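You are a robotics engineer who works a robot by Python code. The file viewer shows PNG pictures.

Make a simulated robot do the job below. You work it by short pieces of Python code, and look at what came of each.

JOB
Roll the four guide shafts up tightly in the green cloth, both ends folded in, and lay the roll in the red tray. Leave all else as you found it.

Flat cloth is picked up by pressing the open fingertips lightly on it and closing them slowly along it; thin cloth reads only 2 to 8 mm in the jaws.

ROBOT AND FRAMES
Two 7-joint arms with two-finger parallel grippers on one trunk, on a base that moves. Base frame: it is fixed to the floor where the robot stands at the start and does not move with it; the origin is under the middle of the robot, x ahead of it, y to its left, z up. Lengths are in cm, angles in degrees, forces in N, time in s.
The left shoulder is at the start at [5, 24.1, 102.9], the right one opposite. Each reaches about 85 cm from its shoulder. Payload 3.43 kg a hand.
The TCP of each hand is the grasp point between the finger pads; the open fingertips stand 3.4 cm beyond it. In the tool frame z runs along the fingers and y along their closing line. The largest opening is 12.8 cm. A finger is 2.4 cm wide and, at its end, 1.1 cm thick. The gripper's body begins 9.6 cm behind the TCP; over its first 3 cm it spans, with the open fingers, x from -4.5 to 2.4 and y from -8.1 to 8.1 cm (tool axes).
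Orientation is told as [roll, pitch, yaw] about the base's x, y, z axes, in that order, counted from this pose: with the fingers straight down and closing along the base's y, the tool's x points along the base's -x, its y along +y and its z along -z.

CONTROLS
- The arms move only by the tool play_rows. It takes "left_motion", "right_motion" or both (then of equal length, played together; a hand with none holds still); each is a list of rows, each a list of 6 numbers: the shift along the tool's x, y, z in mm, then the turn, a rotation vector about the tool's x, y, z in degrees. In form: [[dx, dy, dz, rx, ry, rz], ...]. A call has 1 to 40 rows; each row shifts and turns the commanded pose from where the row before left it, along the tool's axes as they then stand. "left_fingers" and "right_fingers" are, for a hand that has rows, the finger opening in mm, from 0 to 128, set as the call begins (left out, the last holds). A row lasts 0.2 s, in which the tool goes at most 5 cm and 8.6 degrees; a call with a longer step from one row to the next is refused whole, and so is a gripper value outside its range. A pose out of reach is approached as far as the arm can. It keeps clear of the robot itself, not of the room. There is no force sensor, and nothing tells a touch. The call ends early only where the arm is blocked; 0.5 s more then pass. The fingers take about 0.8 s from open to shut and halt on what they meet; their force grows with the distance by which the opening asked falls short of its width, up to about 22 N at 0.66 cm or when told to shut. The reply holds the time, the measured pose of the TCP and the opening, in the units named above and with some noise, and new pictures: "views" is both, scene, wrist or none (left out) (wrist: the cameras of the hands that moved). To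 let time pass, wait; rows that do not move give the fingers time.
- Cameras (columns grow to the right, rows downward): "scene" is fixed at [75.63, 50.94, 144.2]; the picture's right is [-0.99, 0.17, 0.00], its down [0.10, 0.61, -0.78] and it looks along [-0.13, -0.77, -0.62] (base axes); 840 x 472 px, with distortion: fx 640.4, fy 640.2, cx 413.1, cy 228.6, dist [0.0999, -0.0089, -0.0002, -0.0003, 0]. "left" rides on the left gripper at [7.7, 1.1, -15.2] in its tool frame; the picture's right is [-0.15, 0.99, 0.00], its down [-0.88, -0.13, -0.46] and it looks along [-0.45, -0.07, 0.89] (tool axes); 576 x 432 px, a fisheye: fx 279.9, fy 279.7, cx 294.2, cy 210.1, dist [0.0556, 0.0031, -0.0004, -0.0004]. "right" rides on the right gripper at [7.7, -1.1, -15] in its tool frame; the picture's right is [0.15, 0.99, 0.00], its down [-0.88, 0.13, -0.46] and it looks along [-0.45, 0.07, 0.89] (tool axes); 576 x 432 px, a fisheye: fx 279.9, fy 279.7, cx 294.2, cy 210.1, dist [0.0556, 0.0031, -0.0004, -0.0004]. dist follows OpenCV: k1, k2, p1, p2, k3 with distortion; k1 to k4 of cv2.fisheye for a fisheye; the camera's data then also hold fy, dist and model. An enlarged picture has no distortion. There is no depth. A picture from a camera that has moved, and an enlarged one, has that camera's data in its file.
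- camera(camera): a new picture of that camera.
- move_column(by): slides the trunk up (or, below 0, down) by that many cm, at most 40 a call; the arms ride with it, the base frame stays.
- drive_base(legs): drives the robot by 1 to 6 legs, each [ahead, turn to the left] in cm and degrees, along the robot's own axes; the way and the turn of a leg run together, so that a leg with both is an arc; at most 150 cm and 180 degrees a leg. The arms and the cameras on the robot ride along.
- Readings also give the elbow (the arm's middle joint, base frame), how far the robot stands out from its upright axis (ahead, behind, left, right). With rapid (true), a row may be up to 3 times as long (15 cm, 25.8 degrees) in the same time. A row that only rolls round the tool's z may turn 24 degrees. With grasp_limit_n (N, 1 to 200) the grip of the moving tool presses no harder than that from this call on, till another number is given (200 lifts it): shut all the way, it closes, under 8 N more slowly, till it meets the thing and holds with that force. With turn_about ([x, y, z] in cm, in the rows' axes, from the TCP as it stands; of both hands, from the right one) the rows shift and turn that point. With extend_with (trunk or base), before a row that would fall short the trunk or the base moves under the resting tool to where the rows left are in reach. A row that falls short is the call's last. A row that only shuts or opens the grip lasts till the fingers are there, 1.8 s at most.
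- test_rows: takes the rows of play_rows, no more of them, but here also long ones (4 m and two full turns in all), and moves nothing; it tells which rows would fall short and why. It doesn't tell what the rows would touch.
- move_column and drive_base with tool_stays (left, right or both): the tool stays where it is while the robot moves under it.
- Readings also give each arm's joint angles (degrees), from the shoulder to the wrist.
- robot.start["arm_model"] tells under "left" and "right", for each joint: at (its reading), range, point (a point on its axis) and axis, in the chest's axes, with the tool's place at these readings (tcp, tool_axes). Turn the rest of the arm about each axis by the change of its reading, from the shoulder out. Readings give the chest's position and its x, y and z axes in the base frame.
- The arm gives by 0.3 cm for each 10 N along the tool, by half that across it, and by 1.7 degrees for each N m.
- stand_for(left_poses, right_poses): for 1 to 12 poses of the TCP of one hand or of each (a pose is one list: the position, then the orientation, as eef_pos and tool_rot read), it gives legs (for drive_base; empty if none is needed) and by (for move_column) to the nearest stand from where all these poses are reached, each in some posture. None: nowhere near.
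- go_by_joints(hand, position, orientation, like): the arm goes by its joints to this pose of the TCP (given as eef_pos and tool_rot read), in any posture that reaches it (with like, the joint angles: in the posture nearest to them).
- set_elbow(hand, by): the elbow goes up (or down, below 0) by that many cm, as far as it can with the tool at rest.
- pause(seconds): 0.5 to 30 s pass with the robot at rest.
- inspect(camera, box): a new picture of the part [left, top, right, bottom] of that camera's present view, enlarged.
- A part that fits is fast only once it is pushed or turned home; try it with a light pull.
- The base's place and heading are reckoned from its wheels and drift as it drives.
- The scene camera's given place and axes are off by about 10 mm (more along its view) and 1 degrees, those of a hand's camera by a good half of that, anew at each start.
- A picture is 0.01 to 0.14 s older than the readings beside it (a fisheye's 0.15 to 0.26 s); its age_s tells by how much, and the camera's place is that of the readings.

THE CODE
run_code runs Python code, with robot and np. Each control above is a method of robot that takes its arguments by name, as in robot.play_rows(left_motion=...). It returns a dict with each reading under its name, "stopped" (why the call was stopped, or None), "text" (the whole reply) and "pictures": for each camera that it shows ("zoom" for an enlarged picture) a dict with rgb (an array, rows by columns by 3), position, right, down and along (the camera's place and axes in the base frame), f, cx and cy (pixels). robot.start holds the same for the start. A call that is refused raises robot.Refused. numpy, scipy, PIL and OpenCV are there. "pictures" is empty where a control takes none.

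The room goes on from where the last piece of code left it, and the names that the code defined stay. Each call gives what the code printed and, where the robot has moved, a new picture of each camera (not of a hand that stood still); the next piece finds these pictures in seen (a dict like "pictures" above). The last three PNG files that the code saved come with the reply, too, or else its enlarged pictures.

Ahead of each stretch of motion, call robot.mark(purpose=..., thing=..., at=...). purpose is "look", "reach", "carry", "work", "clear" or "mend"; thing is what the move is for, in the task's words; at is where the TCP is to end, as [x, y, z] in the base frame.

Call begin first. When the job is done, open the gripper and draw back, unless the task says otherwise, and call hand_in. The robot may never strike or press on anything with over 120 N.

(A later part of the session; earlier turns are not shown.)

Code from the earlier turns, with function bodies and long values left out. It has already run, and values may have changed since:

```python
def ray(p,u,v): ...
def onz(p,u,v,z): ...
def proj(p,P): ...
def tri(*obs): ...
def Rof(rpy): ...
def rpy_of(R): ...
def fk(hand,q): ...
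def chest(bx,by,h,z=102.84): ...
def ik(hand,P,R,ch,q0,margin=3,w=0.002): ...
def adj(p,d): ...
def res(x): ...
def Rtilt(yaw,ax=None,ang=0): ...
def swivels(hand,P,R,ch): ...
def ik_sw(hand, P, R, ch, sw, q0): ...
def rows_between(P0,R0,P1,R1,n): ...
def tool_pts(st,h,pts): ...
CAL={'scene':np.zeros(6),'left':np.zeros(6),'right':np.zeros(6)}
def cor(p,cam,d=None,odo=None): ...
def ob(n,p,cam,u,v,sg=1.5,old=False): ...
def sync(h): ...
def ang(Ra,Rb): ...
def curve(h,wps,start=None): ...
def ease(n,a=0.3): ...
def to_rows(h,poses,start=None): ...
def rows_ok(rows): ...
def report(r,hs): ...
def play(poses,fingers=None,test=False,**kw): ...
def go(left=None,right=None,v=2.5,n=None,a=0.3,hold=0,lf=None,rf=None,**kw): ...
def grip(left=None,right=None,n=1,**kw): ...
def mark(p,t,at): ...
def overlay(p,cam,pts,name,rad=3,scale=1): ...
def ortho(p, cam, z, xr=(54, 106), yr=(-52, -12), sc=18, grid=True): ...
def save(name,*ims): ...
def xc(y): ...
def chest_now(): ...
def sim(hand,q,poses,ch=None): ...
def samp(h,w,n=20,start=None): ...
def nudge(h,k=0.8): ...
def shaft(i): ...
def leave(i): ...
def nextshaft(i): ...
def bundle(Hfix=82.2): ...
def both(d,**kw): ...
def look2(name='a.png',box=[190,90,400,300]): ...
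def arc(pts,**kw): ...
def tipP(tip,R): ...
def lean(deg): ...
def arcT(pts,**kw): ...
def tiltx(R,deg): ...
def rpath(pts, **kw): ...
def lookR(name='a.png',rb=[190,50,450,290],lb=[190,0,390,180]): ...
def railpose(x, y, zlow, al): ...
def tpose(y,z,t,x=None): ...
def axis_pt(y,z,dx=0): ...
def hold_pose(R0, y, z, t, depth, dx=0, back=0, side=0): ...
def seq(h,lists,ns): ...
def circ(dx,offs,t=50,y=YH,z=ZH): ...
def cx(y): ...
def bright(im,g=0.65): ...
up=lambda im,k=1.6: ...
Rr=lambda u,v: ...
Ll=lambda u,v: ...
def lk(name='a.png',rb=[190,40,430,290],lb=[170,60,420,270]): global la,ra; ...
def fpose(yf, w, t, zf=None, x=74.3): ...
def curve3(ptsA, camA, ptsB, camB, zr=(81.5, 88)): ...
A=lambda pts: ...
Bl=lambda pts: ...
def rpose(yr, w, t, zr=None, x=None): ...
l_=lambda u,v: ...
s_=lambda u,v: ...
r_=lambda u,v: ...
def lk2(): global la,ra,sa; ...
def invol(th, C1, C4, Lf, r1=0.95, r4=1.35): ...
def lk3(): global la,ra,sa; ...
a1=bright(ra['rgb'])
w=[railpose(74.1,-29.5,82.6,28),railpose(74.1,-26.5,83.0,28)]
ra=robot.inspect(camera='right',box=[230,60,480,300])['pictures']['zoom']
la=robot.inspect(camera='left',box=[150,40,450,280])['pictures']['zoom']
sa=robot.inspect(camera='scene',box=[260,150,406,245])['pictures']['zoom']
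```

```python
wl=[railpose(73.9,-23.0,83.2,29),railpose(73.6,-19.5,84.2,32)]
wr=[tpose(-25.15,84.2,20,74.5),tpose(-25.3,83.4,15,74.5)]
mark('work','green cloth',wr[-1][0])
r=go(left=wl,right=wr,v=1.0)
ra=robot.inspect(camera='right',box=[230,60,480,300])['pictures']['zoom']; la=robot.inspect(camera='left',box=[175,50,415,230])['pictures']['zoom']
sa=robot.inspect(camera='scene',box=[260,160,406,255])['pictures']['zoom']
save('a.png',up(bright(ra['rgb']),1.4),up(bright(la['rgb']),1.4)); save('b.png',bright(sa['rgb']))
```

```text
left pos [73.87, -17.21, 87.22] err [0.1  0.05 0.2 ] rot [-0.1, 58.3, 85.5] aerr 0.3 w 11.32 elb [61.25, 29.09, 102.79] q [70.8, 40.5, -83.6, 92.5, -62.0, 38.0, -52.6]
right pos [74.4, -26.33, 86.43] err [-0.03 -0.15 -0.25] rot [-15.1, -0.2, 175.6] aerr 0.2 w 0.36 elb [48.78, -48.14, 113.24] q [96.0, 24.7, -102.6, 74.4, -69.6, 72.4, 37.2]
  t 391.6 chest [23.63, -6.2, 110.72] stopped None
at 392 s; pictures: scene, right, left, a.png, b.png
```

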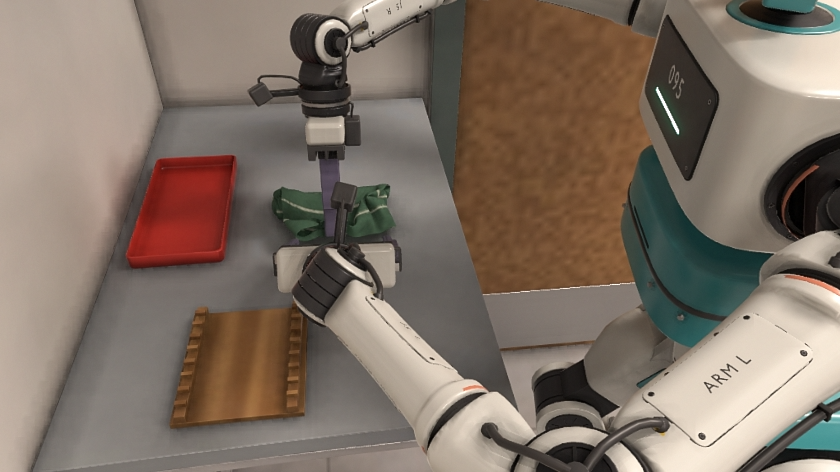

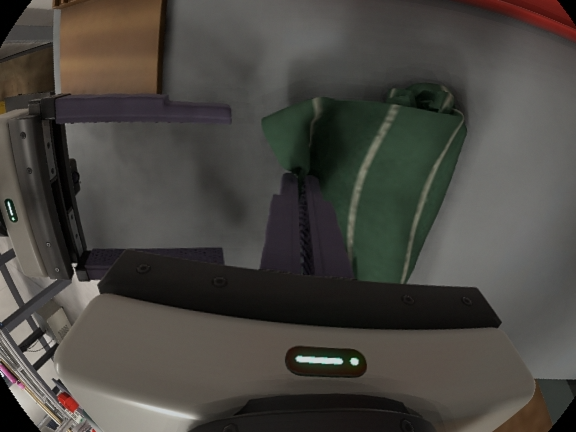

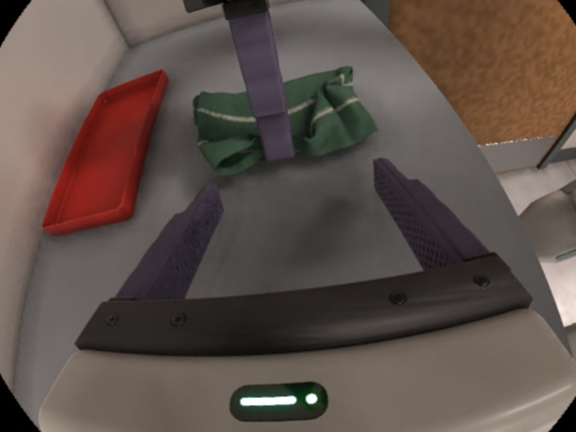

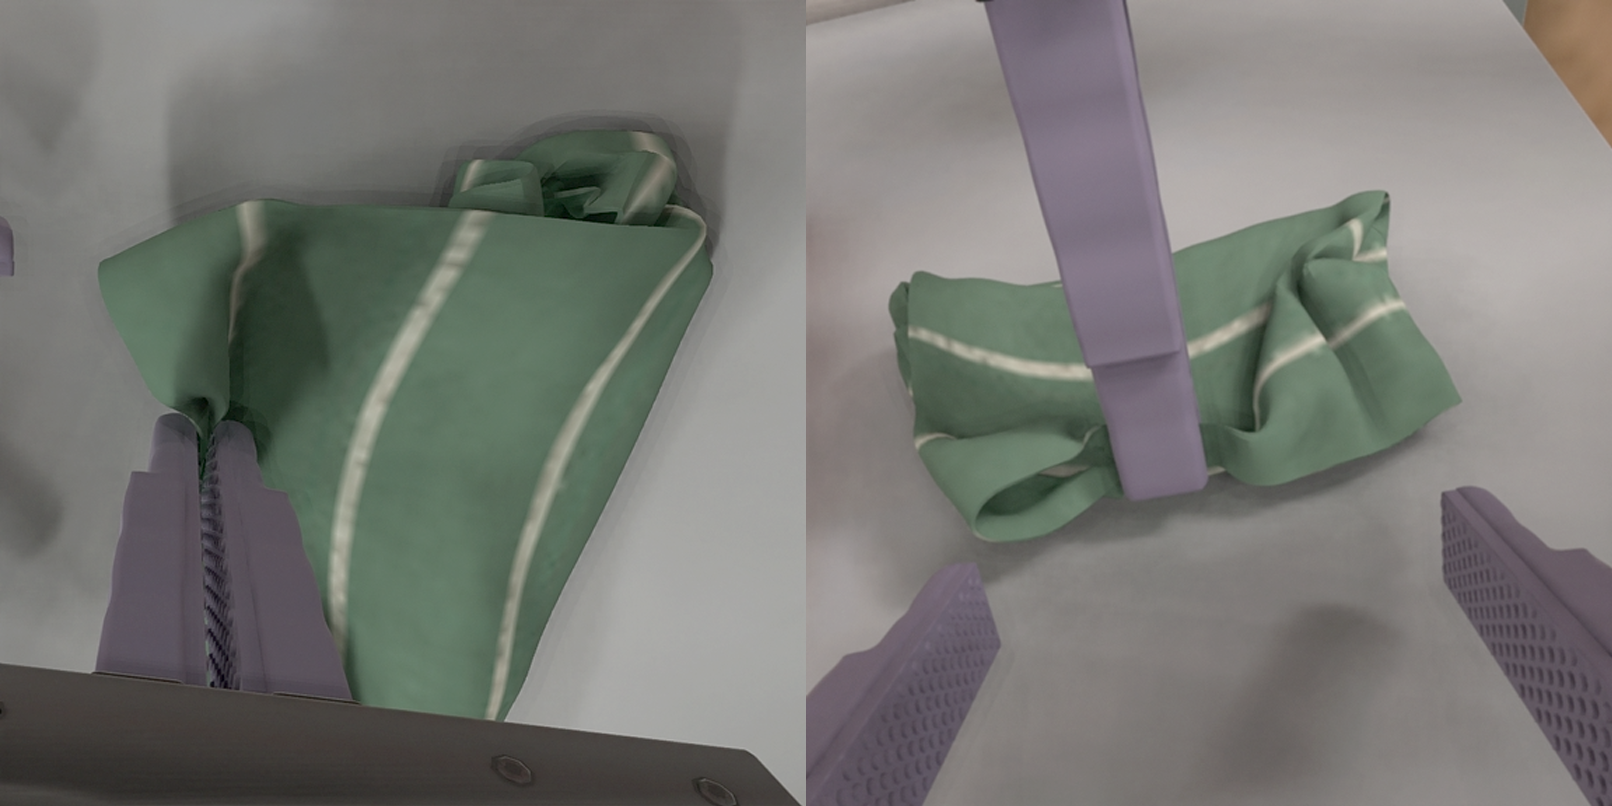

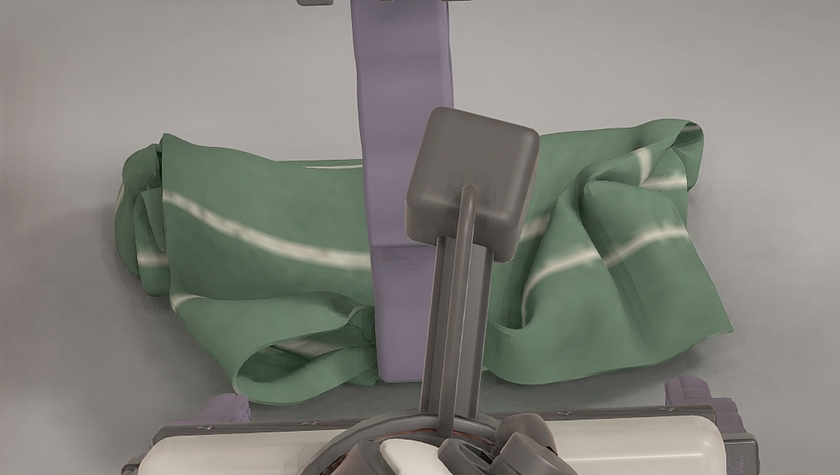

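```python
R_=cor(ra,'right'); L_=cor(la,'left'); k=1.4
Rr=lambda u,v:(R_,u/k,v/k); Ll=lambda u,v:(L_,(u-806)/k,v/k)
A=lambda pts:[(u/k,v/k) for u,v in pts]; Bl=lambda pts:[((u-806)/k,v/k) for u,v in pts]
np.set_printoptions(precision=2,suppress=True)
print('s4 far edge',tri(Rr(476,212),Ll(908,331)))
print('s5 far edge',tri(Rr(248,204),Ll(916,440)))
print('far corner',tri(Rr(100,264),Ll(976,535)))
print('s4',curve3(Bl([(930,340),(980,360),(1030,371),(1085,373),(1195,349)]),L_,A([(476,212),(440,290),(400,360),(368,425),(345,520),(338,640)]),R_))
S_=cor(sa,'scene') if 'scene' in CAL else sa
print('near corner',tri(Ll(1461,401),(S_,733,331)))
print('s5 near edge',tri(Ll(1403,304),(S_,686,232)))
print('s4 near edge',tri(Ll(1386,254),(S_,686,180)))
print('s5 kink',tri(Ll(1327,339),(S_,603,258)))
print('near top',tri(Ll(1386,193),(S_,697,123)))
print('chk s4 far',tri(Ll(908,331),(S_,164,197)))
for z in (82.3,83,84): print(z,onz(*Ll(1461,401),z),onz(*Ll(1400,445),z),onz(*Ll(1260,484),z))
save('a.png',bright(ortho(la,'left',83.0,xr=(60,88),yr=(-42,-18),sc=30)),bright(ortho(ra,'right',83.0,xr=(60,88),yr=(-42,-18),sc=30)))
```

```text
s4 far edge (array([ 81.65, -31.19,  86.46]), [0.0, 0.0])
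s5 far edge (array([ 81.36, -26.62,  86.08]), [0.0, 0.0])
far corner (array([ 79.73, -23.08,  85.52]), [0.06, 0.06])
s4 [[ 81.12 -31.12  86.04   0.22]
 [ 79.85 -30.9   85.09   0.58]
 [ 78.36 -30.49  84.57   0.19]
 [ 76.59 -30.05  84.37   0.18]
 [ 72.93 -29.98  84.41   0.41]]
near corner (array([ 65.09, -26.88,  82.56]), [0.14, 0.14])
s5 near edge (array([ 66.19, -29.81,  84.26]), [0.18, 0.18])
s4 near edge (array([ 65.82, -32.96,  83.93]), [0.18, 0.18])
s5 kink (array([ 68.64, -30.15,  83.27]), [0.21, 0.21])
near top (array([ 65.35, -34.54,  85.04]), [0.26, 0.26])
chk s4 far (array([ 81.56, -30.66,  86.46]), [0.3, 0.3])
82.3 [ 64.86 -27.31  82.3 ] [ 67.22 -26.    82.3 ] [ 71.79 -25.64  82.3 ]
83 [ 65.17 -26.61  83.  ] [ 67.44 -25.35  83.  ] [ 71.85 -25.    83.  ]
84 [ 65.62 -25.62  84.  ] [ 67.76 -24.42  84.  ] [ 71.93 -24.09  84.  ]
at 392 s; pictures: a.png
```

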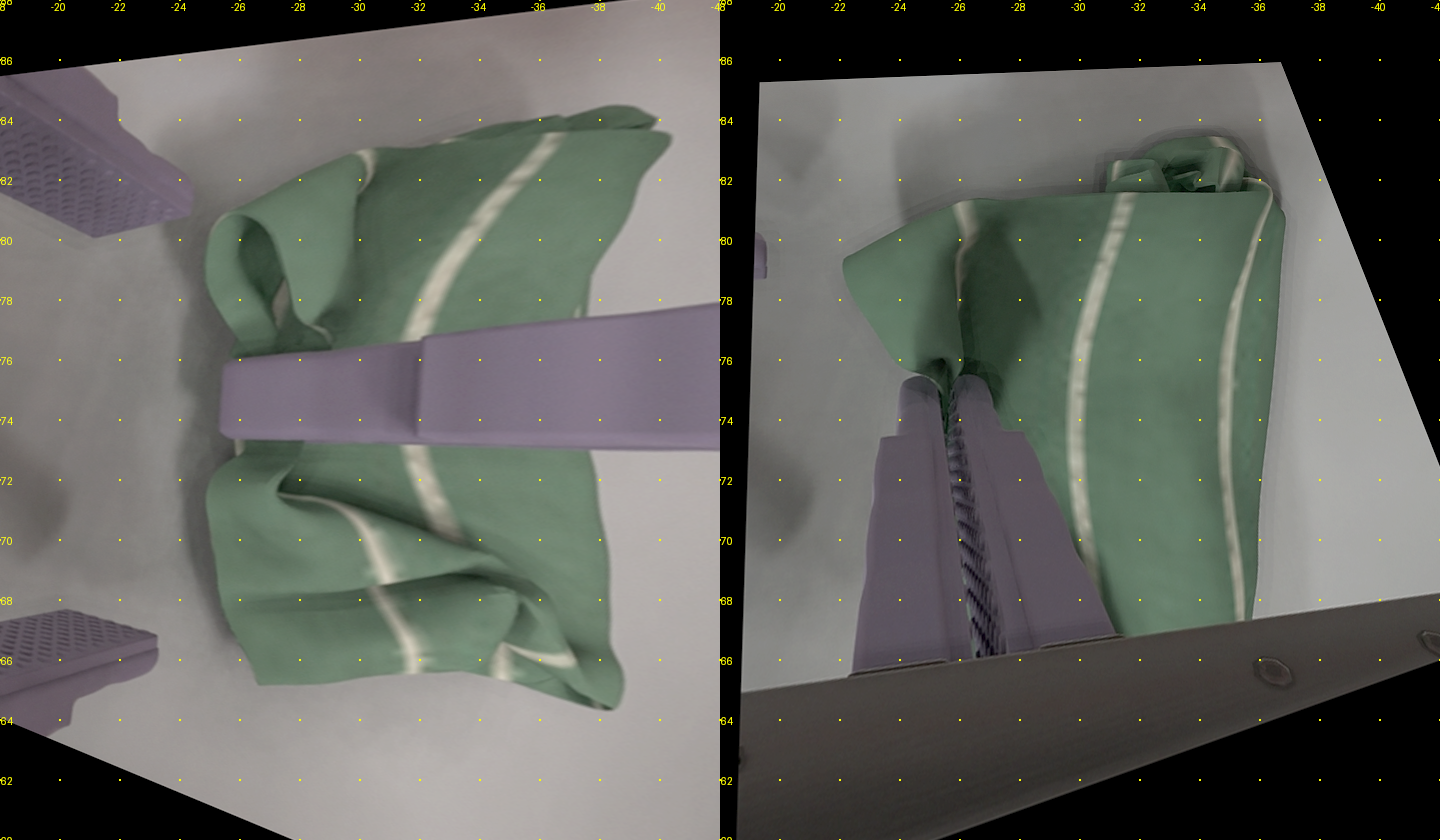

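```python
w=[railpose(69.6,-23.5,85.2,34),railpose(67.6,-26.8,84.6,35),railpose(67.3,-27.4,83.3,35)]
mark('reach','green cloth',w[-1][0])
r=go(left=w,v=1.3,lf=0.8)
r=go(left=[railpose(67.3,-27.4,82.0,35)],n=3,a=0.2)
w=[railpose(67.2,-24.2,82.0,35)]
mark('work','green cloth',w[-1][0])
r=go(left=w,v=0.6)
ra=robot.inspect(camera='right',box=[230,60,480,300])['pictures']['zoom']; la=robot.inspect(camera='left',box=[130,60,400,260])['pictures']['zoom']
sa=robot.inspect(camera='scene',box=[260,160,406,255])['pictures']['zoom']
save('a.png',up(bright(ra['rgb']),1.4),up(bright(la['rgb']),1.4)); save('b.png',bright(sa['rgb']))
```

```text
left pos [67.53, -25.21, 86.39] err [0.07 0.1  0.16] rot [-0.5, 55.1, 85.3] aerr 0.3 w 0.73 elb [63.78, 22.97, 105.62] q [80.2, 29.3, -97.5, 98.5, -80.6, 26.0, -24.3]
  t 394.5 chest [23.63, -6.19, 110.73] stopped None
left pos [67.59, -25.12, 85.2] err [0.13 0.19 0.27] rot [-0.5, 55.2, 85.2] aerr 0.4 w 0.72 elb [63.71, 22.98, 104.76] q [78.6, 29.0, -97.6, 97.6, -80.7, 25.2, -25.8]
  t 395.5 chest [23.6, -6.18, 110.74] stopped None
left pos [67.49, -22.13, 85.23] err [ 0.13 -0.02  0.3 ] rot [-0.7, 55.4, 85.1] aerr 0.6 w 0.73 elb [62.93, 26.33, 104.86] q [77.7, 34.8, -96.8, 101.8, -79.4, 25.9, -28.9]
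  t 397.4 chest [23.61, -6.19, 110.73] stopped None
at 397 s; pictures: scene, left, a.png, b.png
```

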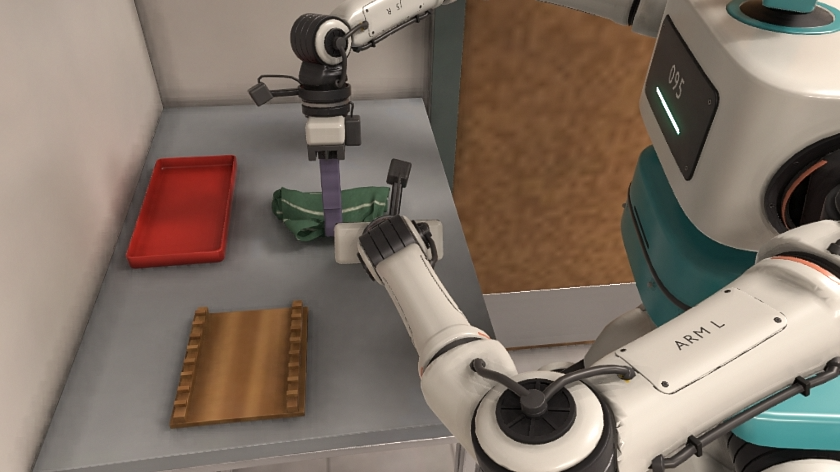

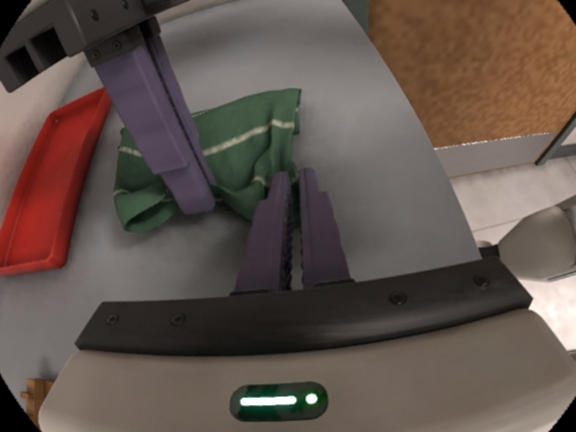

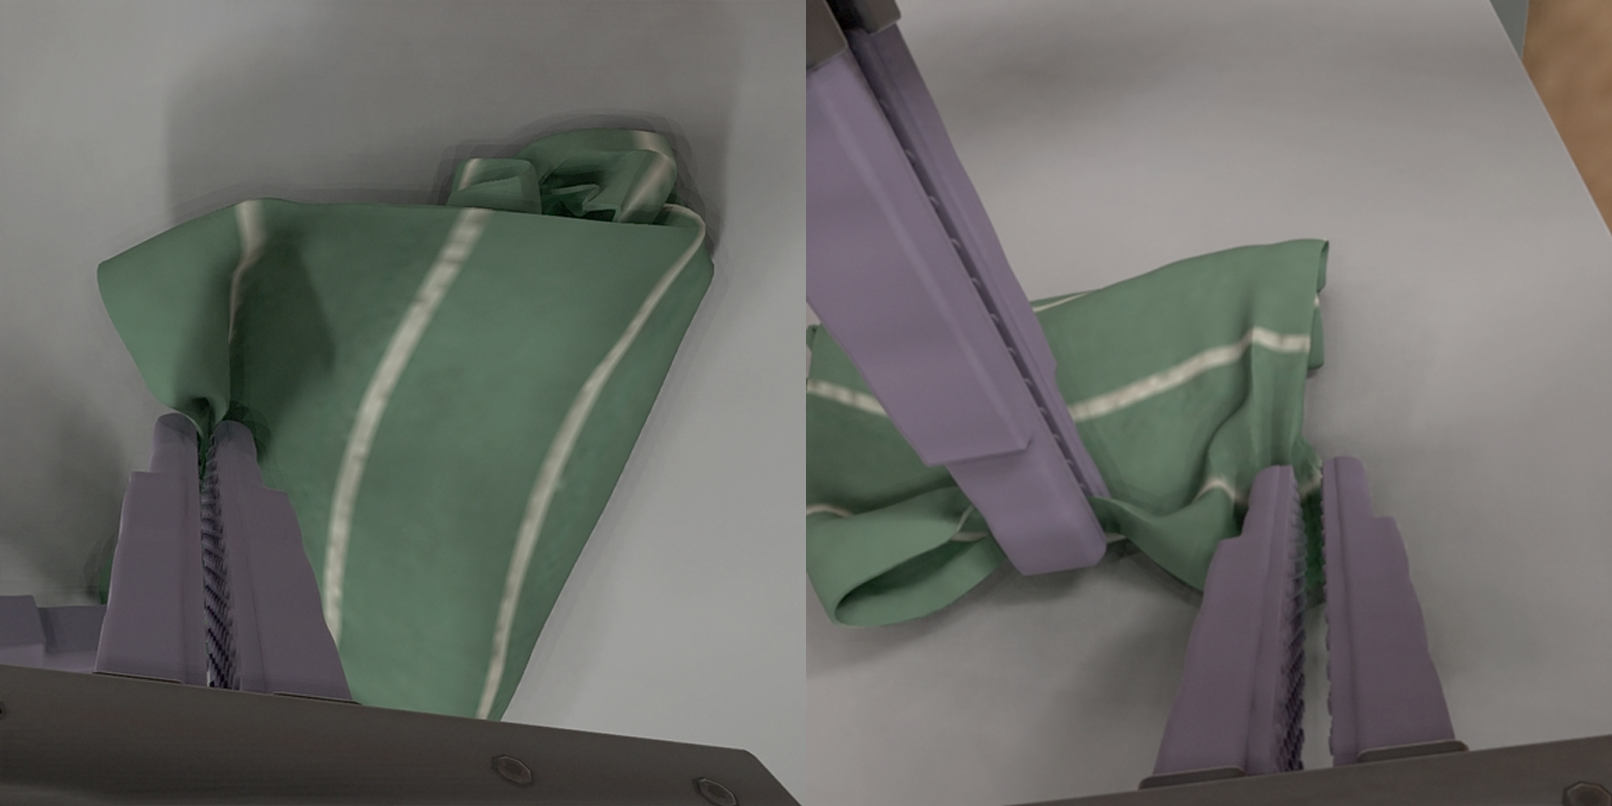

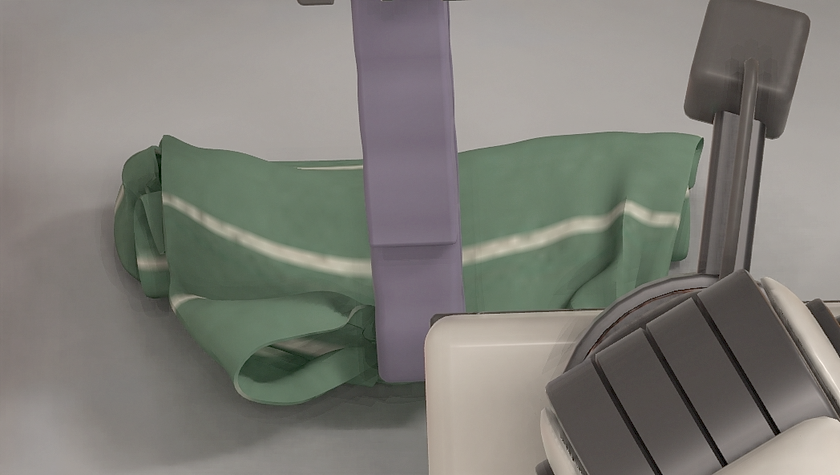

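```python
w=[railpose(66.8,-23.1,82.0,35)]
mark('work','green cloth',w[-1][0])
r=go(left=w,n=4,a=0.2)
w=[tpose(-25.0,83.6,12,74.5),tpose(-25.6,86.0,8,74.5),tpose(-30.0,89.5,3,74.3),tpose(-33.6,89.5,1.5,74.2)]
mark('clear','green cloth',w[-1][0])
grip(right=1.8)
r=go(right=w,v=1.3)
ra=robot.inspect(camera='right',box=[150,70,400,300])['pictures']['zoom']; la=robot.inspect(camera='left',box=[100,60,370,260])['pictures']['zoom']
sa=robot.inspect(camera='scene',box=[260,160,406,255])['pictures']['zoom']
save('a.png',up(bright(ra['rgb']),1.4),up(bright(la['rgb']),1.4)); save('b.png',bright(sa['rgb']))
```

```text
left pos [67.02, -21.14, 85.12] err [ 0.06 -0.13  0.19] rot [-0.8, 55.5, 85.0] aerr 0.7 w 0.74 elb [62.31, 27.23, 105.03] q [77.5, 36.9, -96.9, 103.9, -79.8, 25.6, -29.0]
  t 398.9 chest [23.61, -6.19, 110.73] stopped None
right pos [74.41, -26.28, 86.44] err [-0.02 -0.1  -0.24] rot [-14.9, 0.0, 175.6] aerr 0.1 w 1.78 elb [48.67, -48.43, 113.76] q [96.1, 24.6, -102.7, 74.7, -70.0, 72.2, 37.5]
  t 399.8 chest [23.61, -6.19, 110.73] stopped None
right pos [74.32, -33.89, 92.72] err [ 0.13 -0.2  -0.18] rot [-1.6, 0.1, 175.5] aerr 0.2 w 1.78 elb [47.85, -48.51, 117.66] q [105.2, 25.9, -105.2, 72.8, -73.1, 85.1, 35.9]
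  t 403.1 chest [23.61, -6.19, 110.73] stopped None
at 403 s; pictures: scene, right, left, a.png, b.png
```

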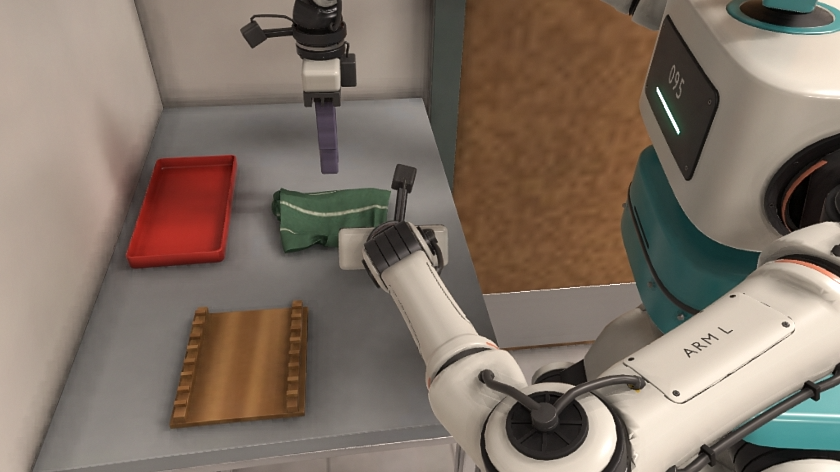

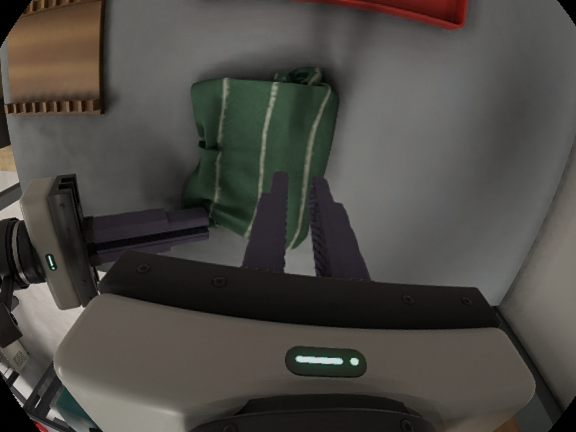

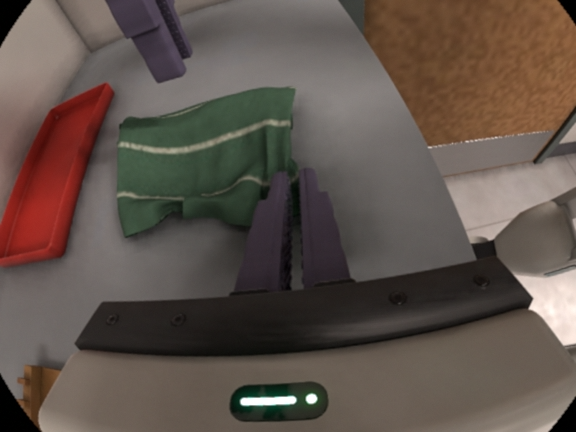

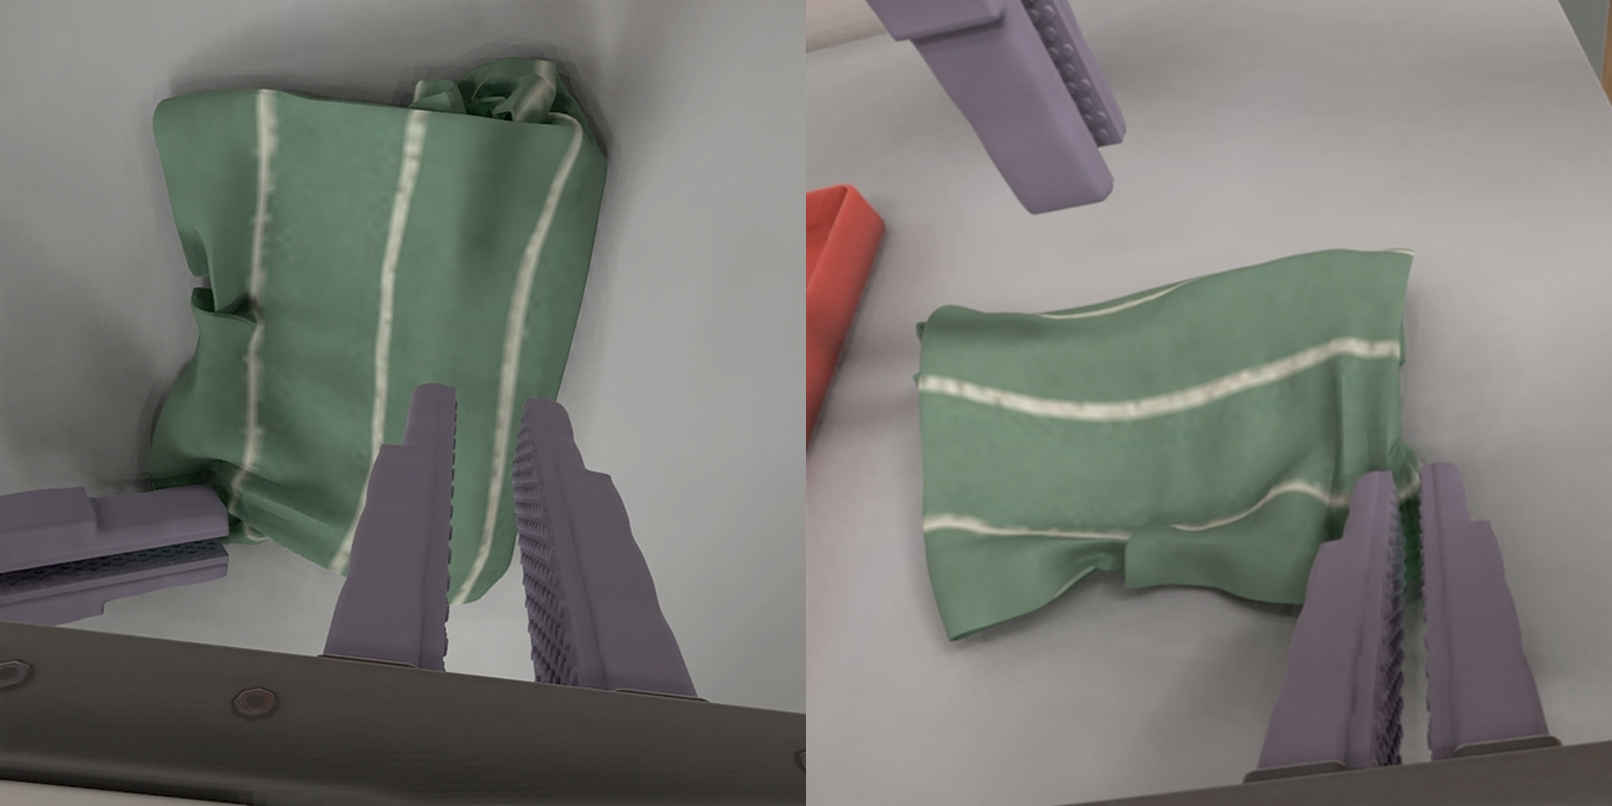

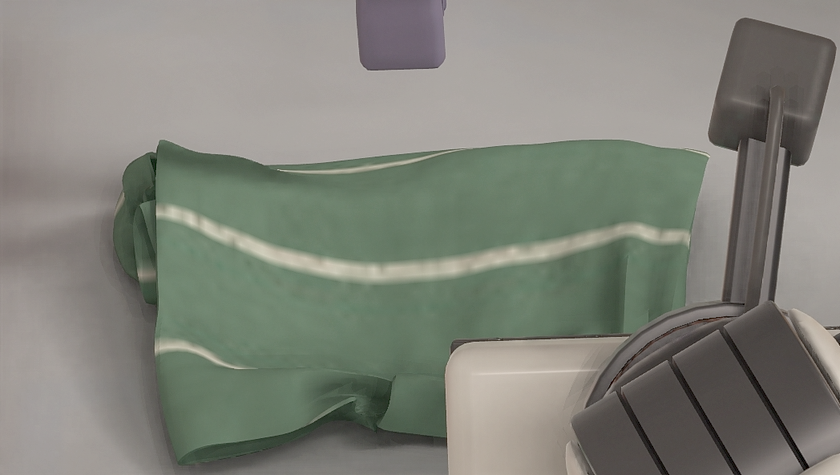

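```python
R_=cor(ra,'right'); L_=cor(la,'left'); k=1.4
s4r=[(417,112),(408,170),(396,240),(386,300),(381,380),(376,450),(355,530),(338,567)]
s4l=[(920,384),(970,390),(1030,404),(1100,411),(1170,403),(1240,381),(1300,360),(1345,346),(1398,349)]
print('s4',curve3(A(s4r),R_,Bl(s4l),L_))
s5r=[(265,92),(265,170),(259,260),(254,350),(250,440)]
s5l=[(924,526),(960,521),(1010,530),(1080,533),(1130,537),(1200,528),(1250,508),(1295,487),(1340,502)]
print('s5',curve3(A(s5r),R_,Bl(s5l),L_))
s3l=[(1045,316),(1080,316),(1120,308),(1160,295),(1190,282)]
s3r=[(578,130),(560,185),(535,245),(517,320),(507,400),(495,500),(482,560),(458,600)]
print('s3',curve3(Bl(s3l),L_,A(s3r),R_))
print('s4 far',tri(Rr(417,112),Ll(920,384)),'near',tri(Rr(338,567),Ll(1398,349)))
print('s3 near',tri(Rr(458,601),Ll(1412,252)))
for p in [(607,160),(598,240),(580,320),(560,395),(510,560)]: print('front',onz(*Rr(*p),83.2))
for p in [(155,125),(190,270),(195,330),(153,440)]: print('end',onz(*Rr(*p),82.6))
save('a.png',bright(ortho(ra,'right',83.5,xr=(60,88),yr=(-42,-18),sc=30)))
```

```text
s4 [[ 81.95 -31.33  85.39   3.25]
 [ 80.43 -31.11  85.03   0.23]
 [ 78.28 -30.73  83.95   0.3 ]
 [ 76.28 -30.42  83.46   0.14]
 [ 73.47 -30.31  83.33   0.14]
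 [ 70.97 -30.25  83.69   0.35]
 [ 68.12 -29.67  84.54   0.15]
 [ 66.55 -29.07  84.64   0.07]]
s5 [[ 82.1  -26.77  83.85   1.89]
 [ 79.93 -26.55  83.33   0.29]
 [ 77.04 -26.03  82.55   0.26]
 [ 73.82 -25.64  82.25   0.31]
 [ 70.7  -25.59  83.1    0.26]]
s3 [[ 78.68 -35.09  84.21   0.37]
 [ 77.42 -34.9   84.02   0.58]
 [ 75.83 -34.72  84.08   0.4 ]
 [ 74.22 -34.69  84.24   0.43]
 [ 72.97 -34.64  84.51   0.3 ]]
s4 far (array([ 81.9 , -31.38,  85.42]), [0.07, 0.07]) near (array([ 66.28, -29.07,  84.41]), [0.11, 0.11])
s3 near (array([ 65.1 , -33.65,  84.28]), [0.1, 0.1])
front [ 81.06 -37.02  83.2 ]
front [ 78.7 -37.1  83.2]
front [ 76.1  -36.88  83.2 ]
front [ 73.42 -36.56  83.2 ]
front [ 66.57 -35.5   83.2 ]
end [ 80.89 -22.98  82.6 ]
end [ 76.52 -23.71  82.6 ]
end [ 74.48 -23.72  82.6 ]
end [ 70.16 -21.82  82.6 ]
at 403 s; pictures: a.png
```

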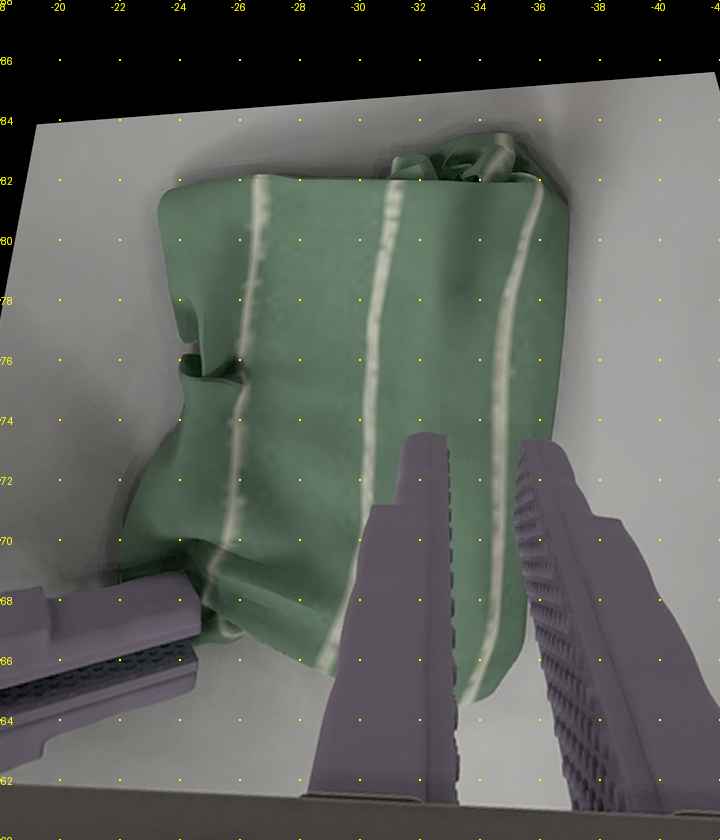

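```python
wl=[railpose(66.8,-22.9,84.0,35),railpose(68.5,-19.5,86.0,34),railpose(71,-14.5,86.5,30)]
mark('clear','green cloth',wl[-1][0])
w1=[tpose(-33.3,87.3,1.5,74.25),tpose(-33.3,86.2,1.5,74.25)]
r=go(left=wl,right=w1,v=1.6,rf=5.9)
w=[tpose(-33.65,84.3,1.5,74.25),tpose(-34.0,83.2,1.5,74.25),tpose(-34.25,82.4,1.5,74.25)]
mark('reach','roll',w[-1][0])
r=go(right=w,v=0.5)
ra=robot.inspect(camera='right',box=[190,60,420,290])['pictures']['zoom']; la=robot.inspect(camera='left',box=[190,50,390,200])['pictures']['zoom']
sa=robot.inspect(camera='scene',box=[260,160,406,255])['pictures']['zoom']
save('a.png',up(bright(ra['rgb']),1.4),up(bright(la['rgb']),1.4)); save('b.png',bright(sa['rgb']))
```

```text
left pos [71.08, -12.02, 89.23] err [-0.1   0.14 -0.01] rot [-0.6, 59.9, 85.4] aerr 0.4 w 0.73 elb [58.49, 34.39, 104.47] q [71.2, 52.3, -83.5, 104.0, -58.3, 37.1, -54.5]
right pos [74.25, -33.44, 89.47] err [ 0.01 -0.05 -0.13] rot [-1.6, 0.1, 175.5] aerr 0.2 w 5.89 elb [47.91, -48.41, 116.17] q [102.1, 25.6, -106.3, 73.5, -75.0, 81.7, 36.8]
  t 405.6 chest [23.63, -6.19, 110.75] stopped None
right pos [74.34, -34.46, 85.86] err [ 0.1  -0.12  0.06] rot [-1.7, 0.1, 175.5] aerr 0.3 w 5.89 elb [48.17, -48.79, 115.02] q [99.4, 26.1, -108.9, 73.2, -76.1, 77.5, 35.6]
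  t 408.1 chest [23.67, -6.2, 110.83] stopped None
at 408 s; pictures: scene, right, left, a.png, b.png
```

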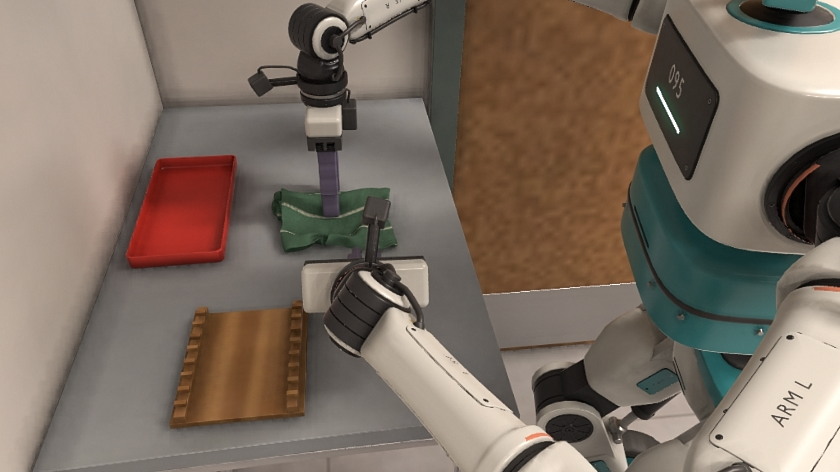

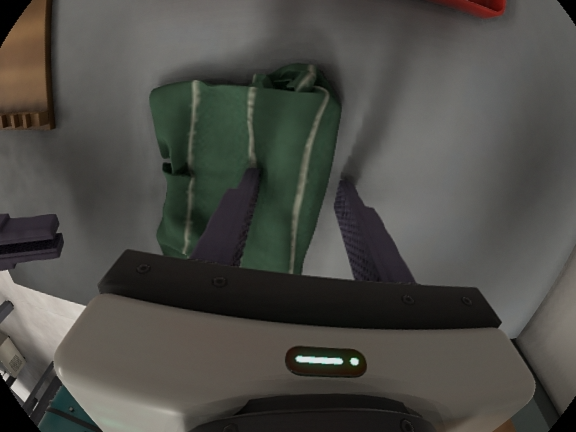

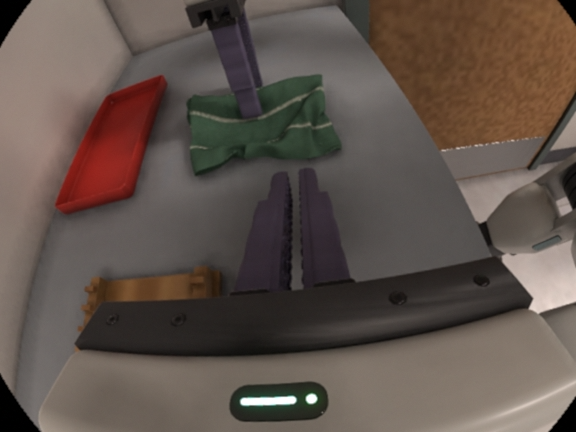

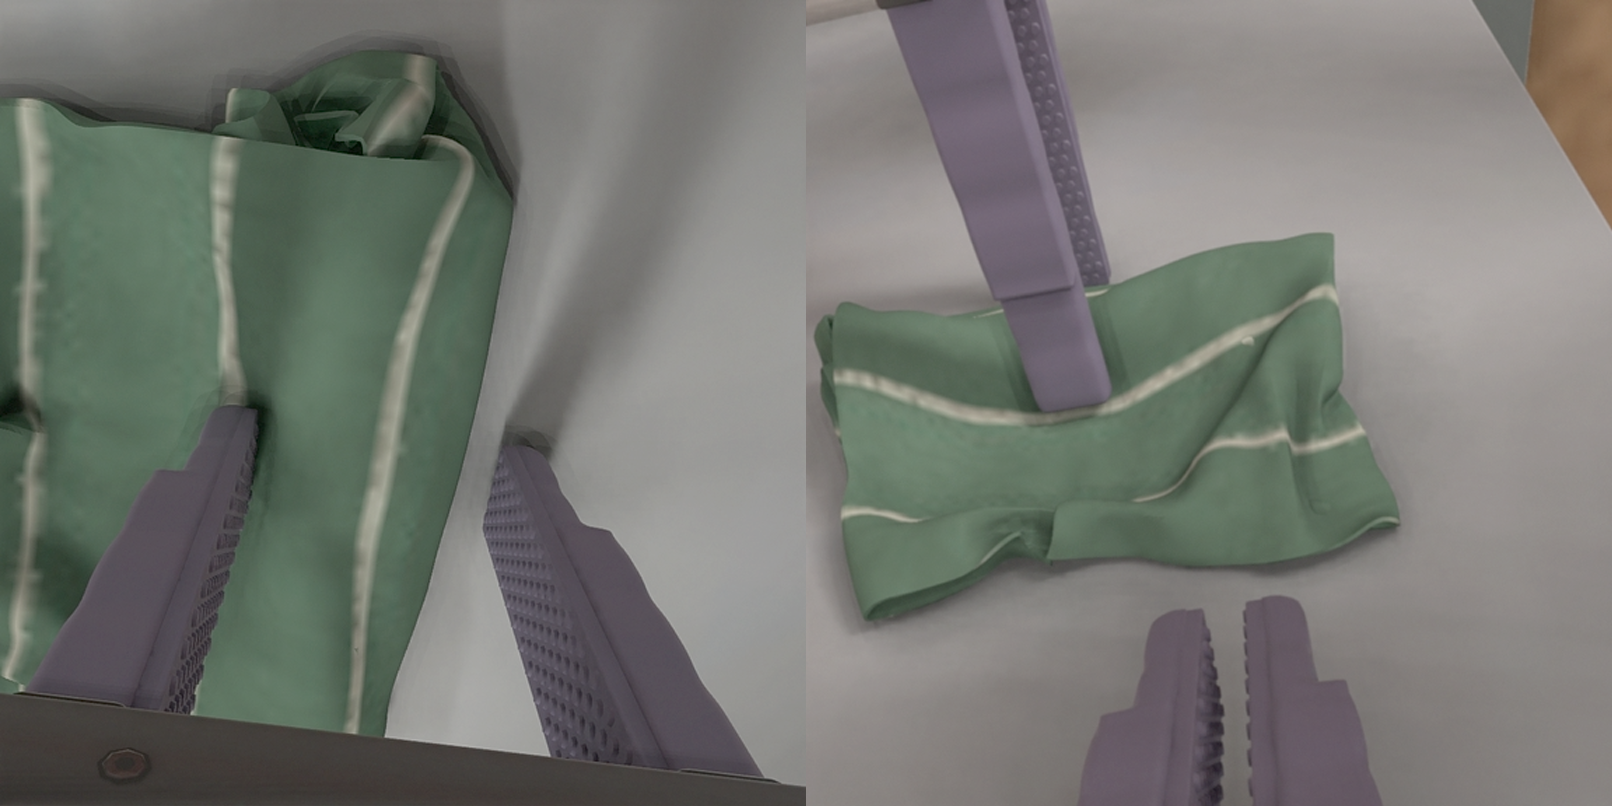

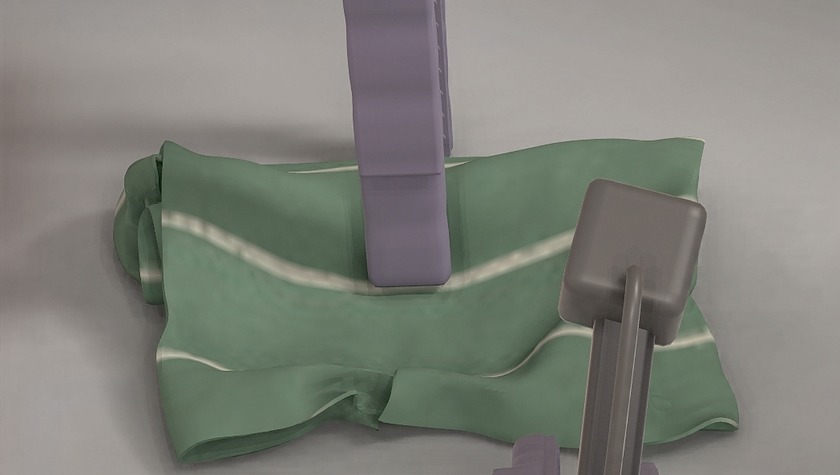

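```python
mark('reach','roll',tpose(-34.25,82.33,3,74.25)[0])
r=go(right=[tpose(-34.25,82.33,3,74.25)],n=2,a=0.1,hold=5,rf=0,grasp_limit_n=20)
def lk4():
    global ra,la,sa
    ra=robot.inspect(camera='right',box=[190,60,420,290])['pictures']['zoom']; la=robot.inspect(camera='left',box=[170,20,370,190])['pictures']['zoom']
    sa=robot.inspect(camera='scene',box=[260,150,406,255])['pictures']['zoom']
    save('a.png',up(bright(ra['rgb']),1.4),up(bright(la['rgb']),1.4)); save('b.png',bright(sa['rgb']))
lk4()
```

```text
right pos [74.33, -34.57, 85.94] err [ 0.09 -0.14  0.21] rot [-3.0, 0.4, 175.4] aerr 0.5 w 3.74 elb [47.79, -49.5, 114.72] q [99.2, 27.1, -108.2, 73.5, -75.6, 77.1, 35.0]
  t 409.6 chest [23.64, -6.17, 110.83] stopped None
at 410 s; pictures: scene, right, a.png, b.png
```

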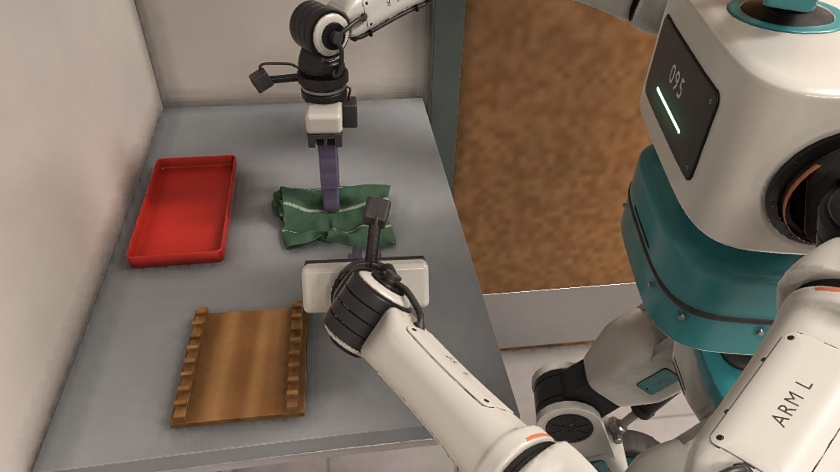

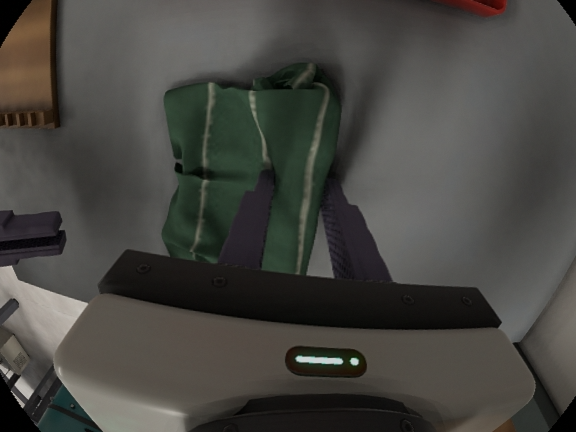

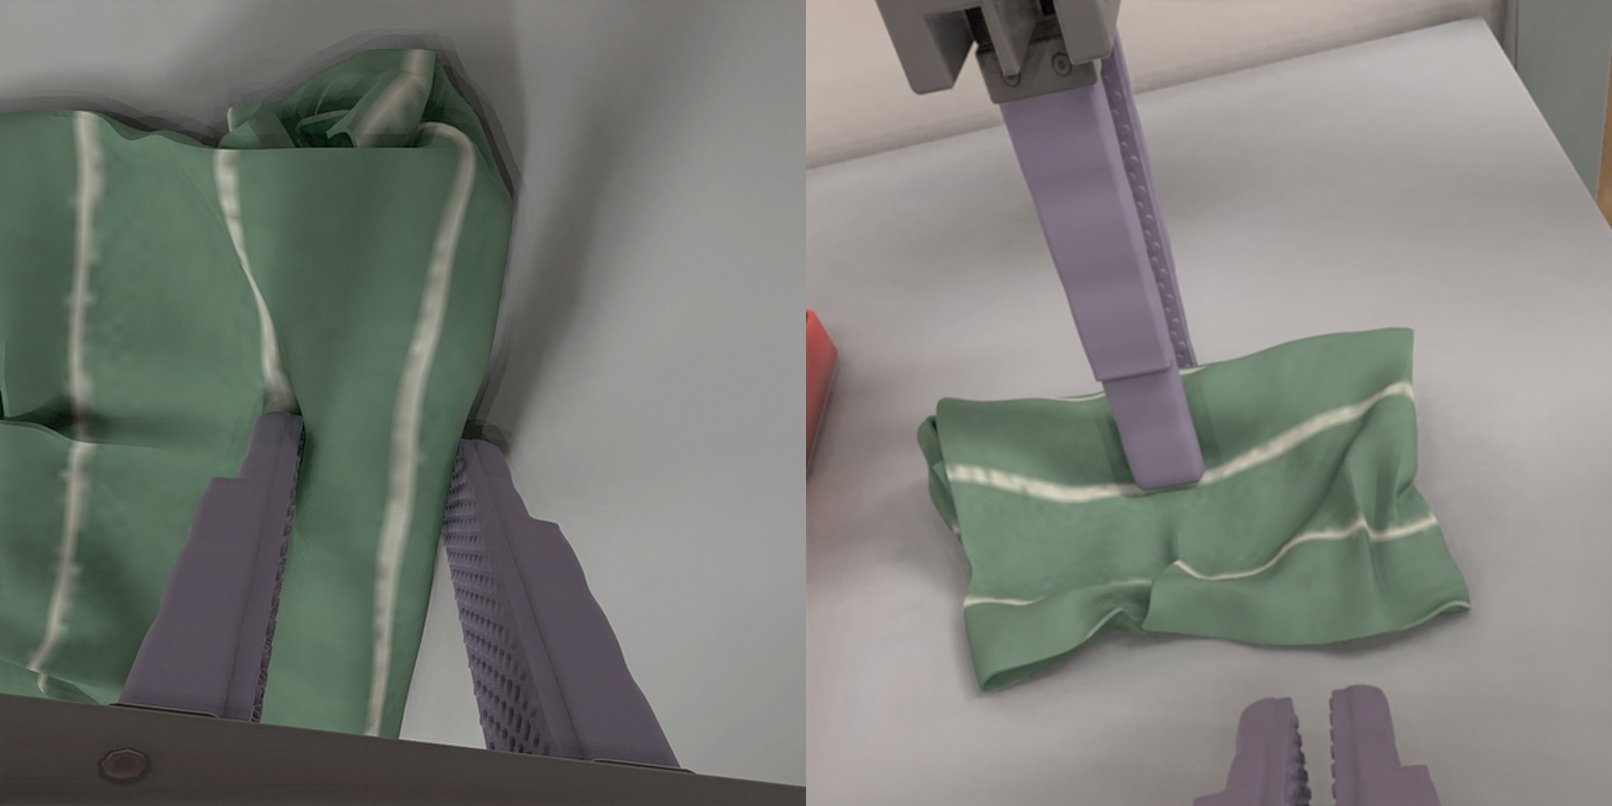

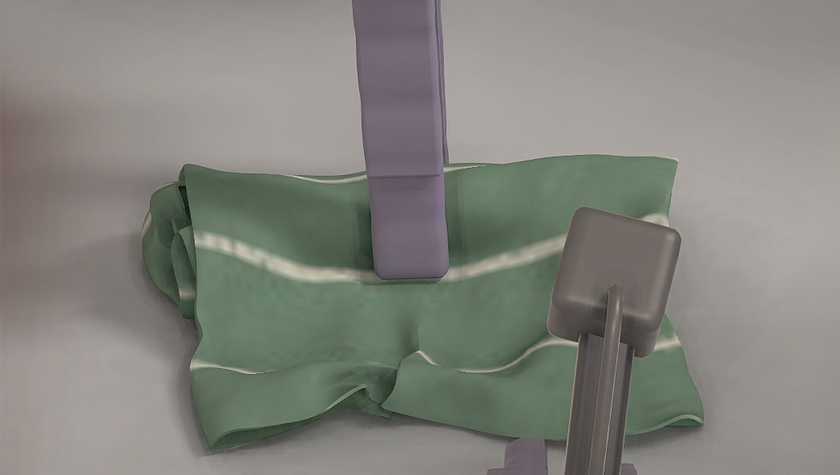

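```python
mark('carry','roll',tpose(-34.3,83.7,2,74.25)[0])
r=go(right=[tpose(-34.3,83.7,2,74.25)],n=14,a=0.1)
lk4()
```

```text
right pos [74.3, -34.44, 86.98] err [ 0.06 -0.02 -0.12] rot [-2.0, 0.2, 175.7] aerr 0.2 w 1.56 elb [47.78, -48.94, 115.29] q [100.3, 26.6, -108.1, 73.6, -75.6, 78.7, 35.3]
  t 413.0 chest [23.69, -6.21, 110.82] stopped None
at 413 s; pictures: scene, right, a.png, b.png
```

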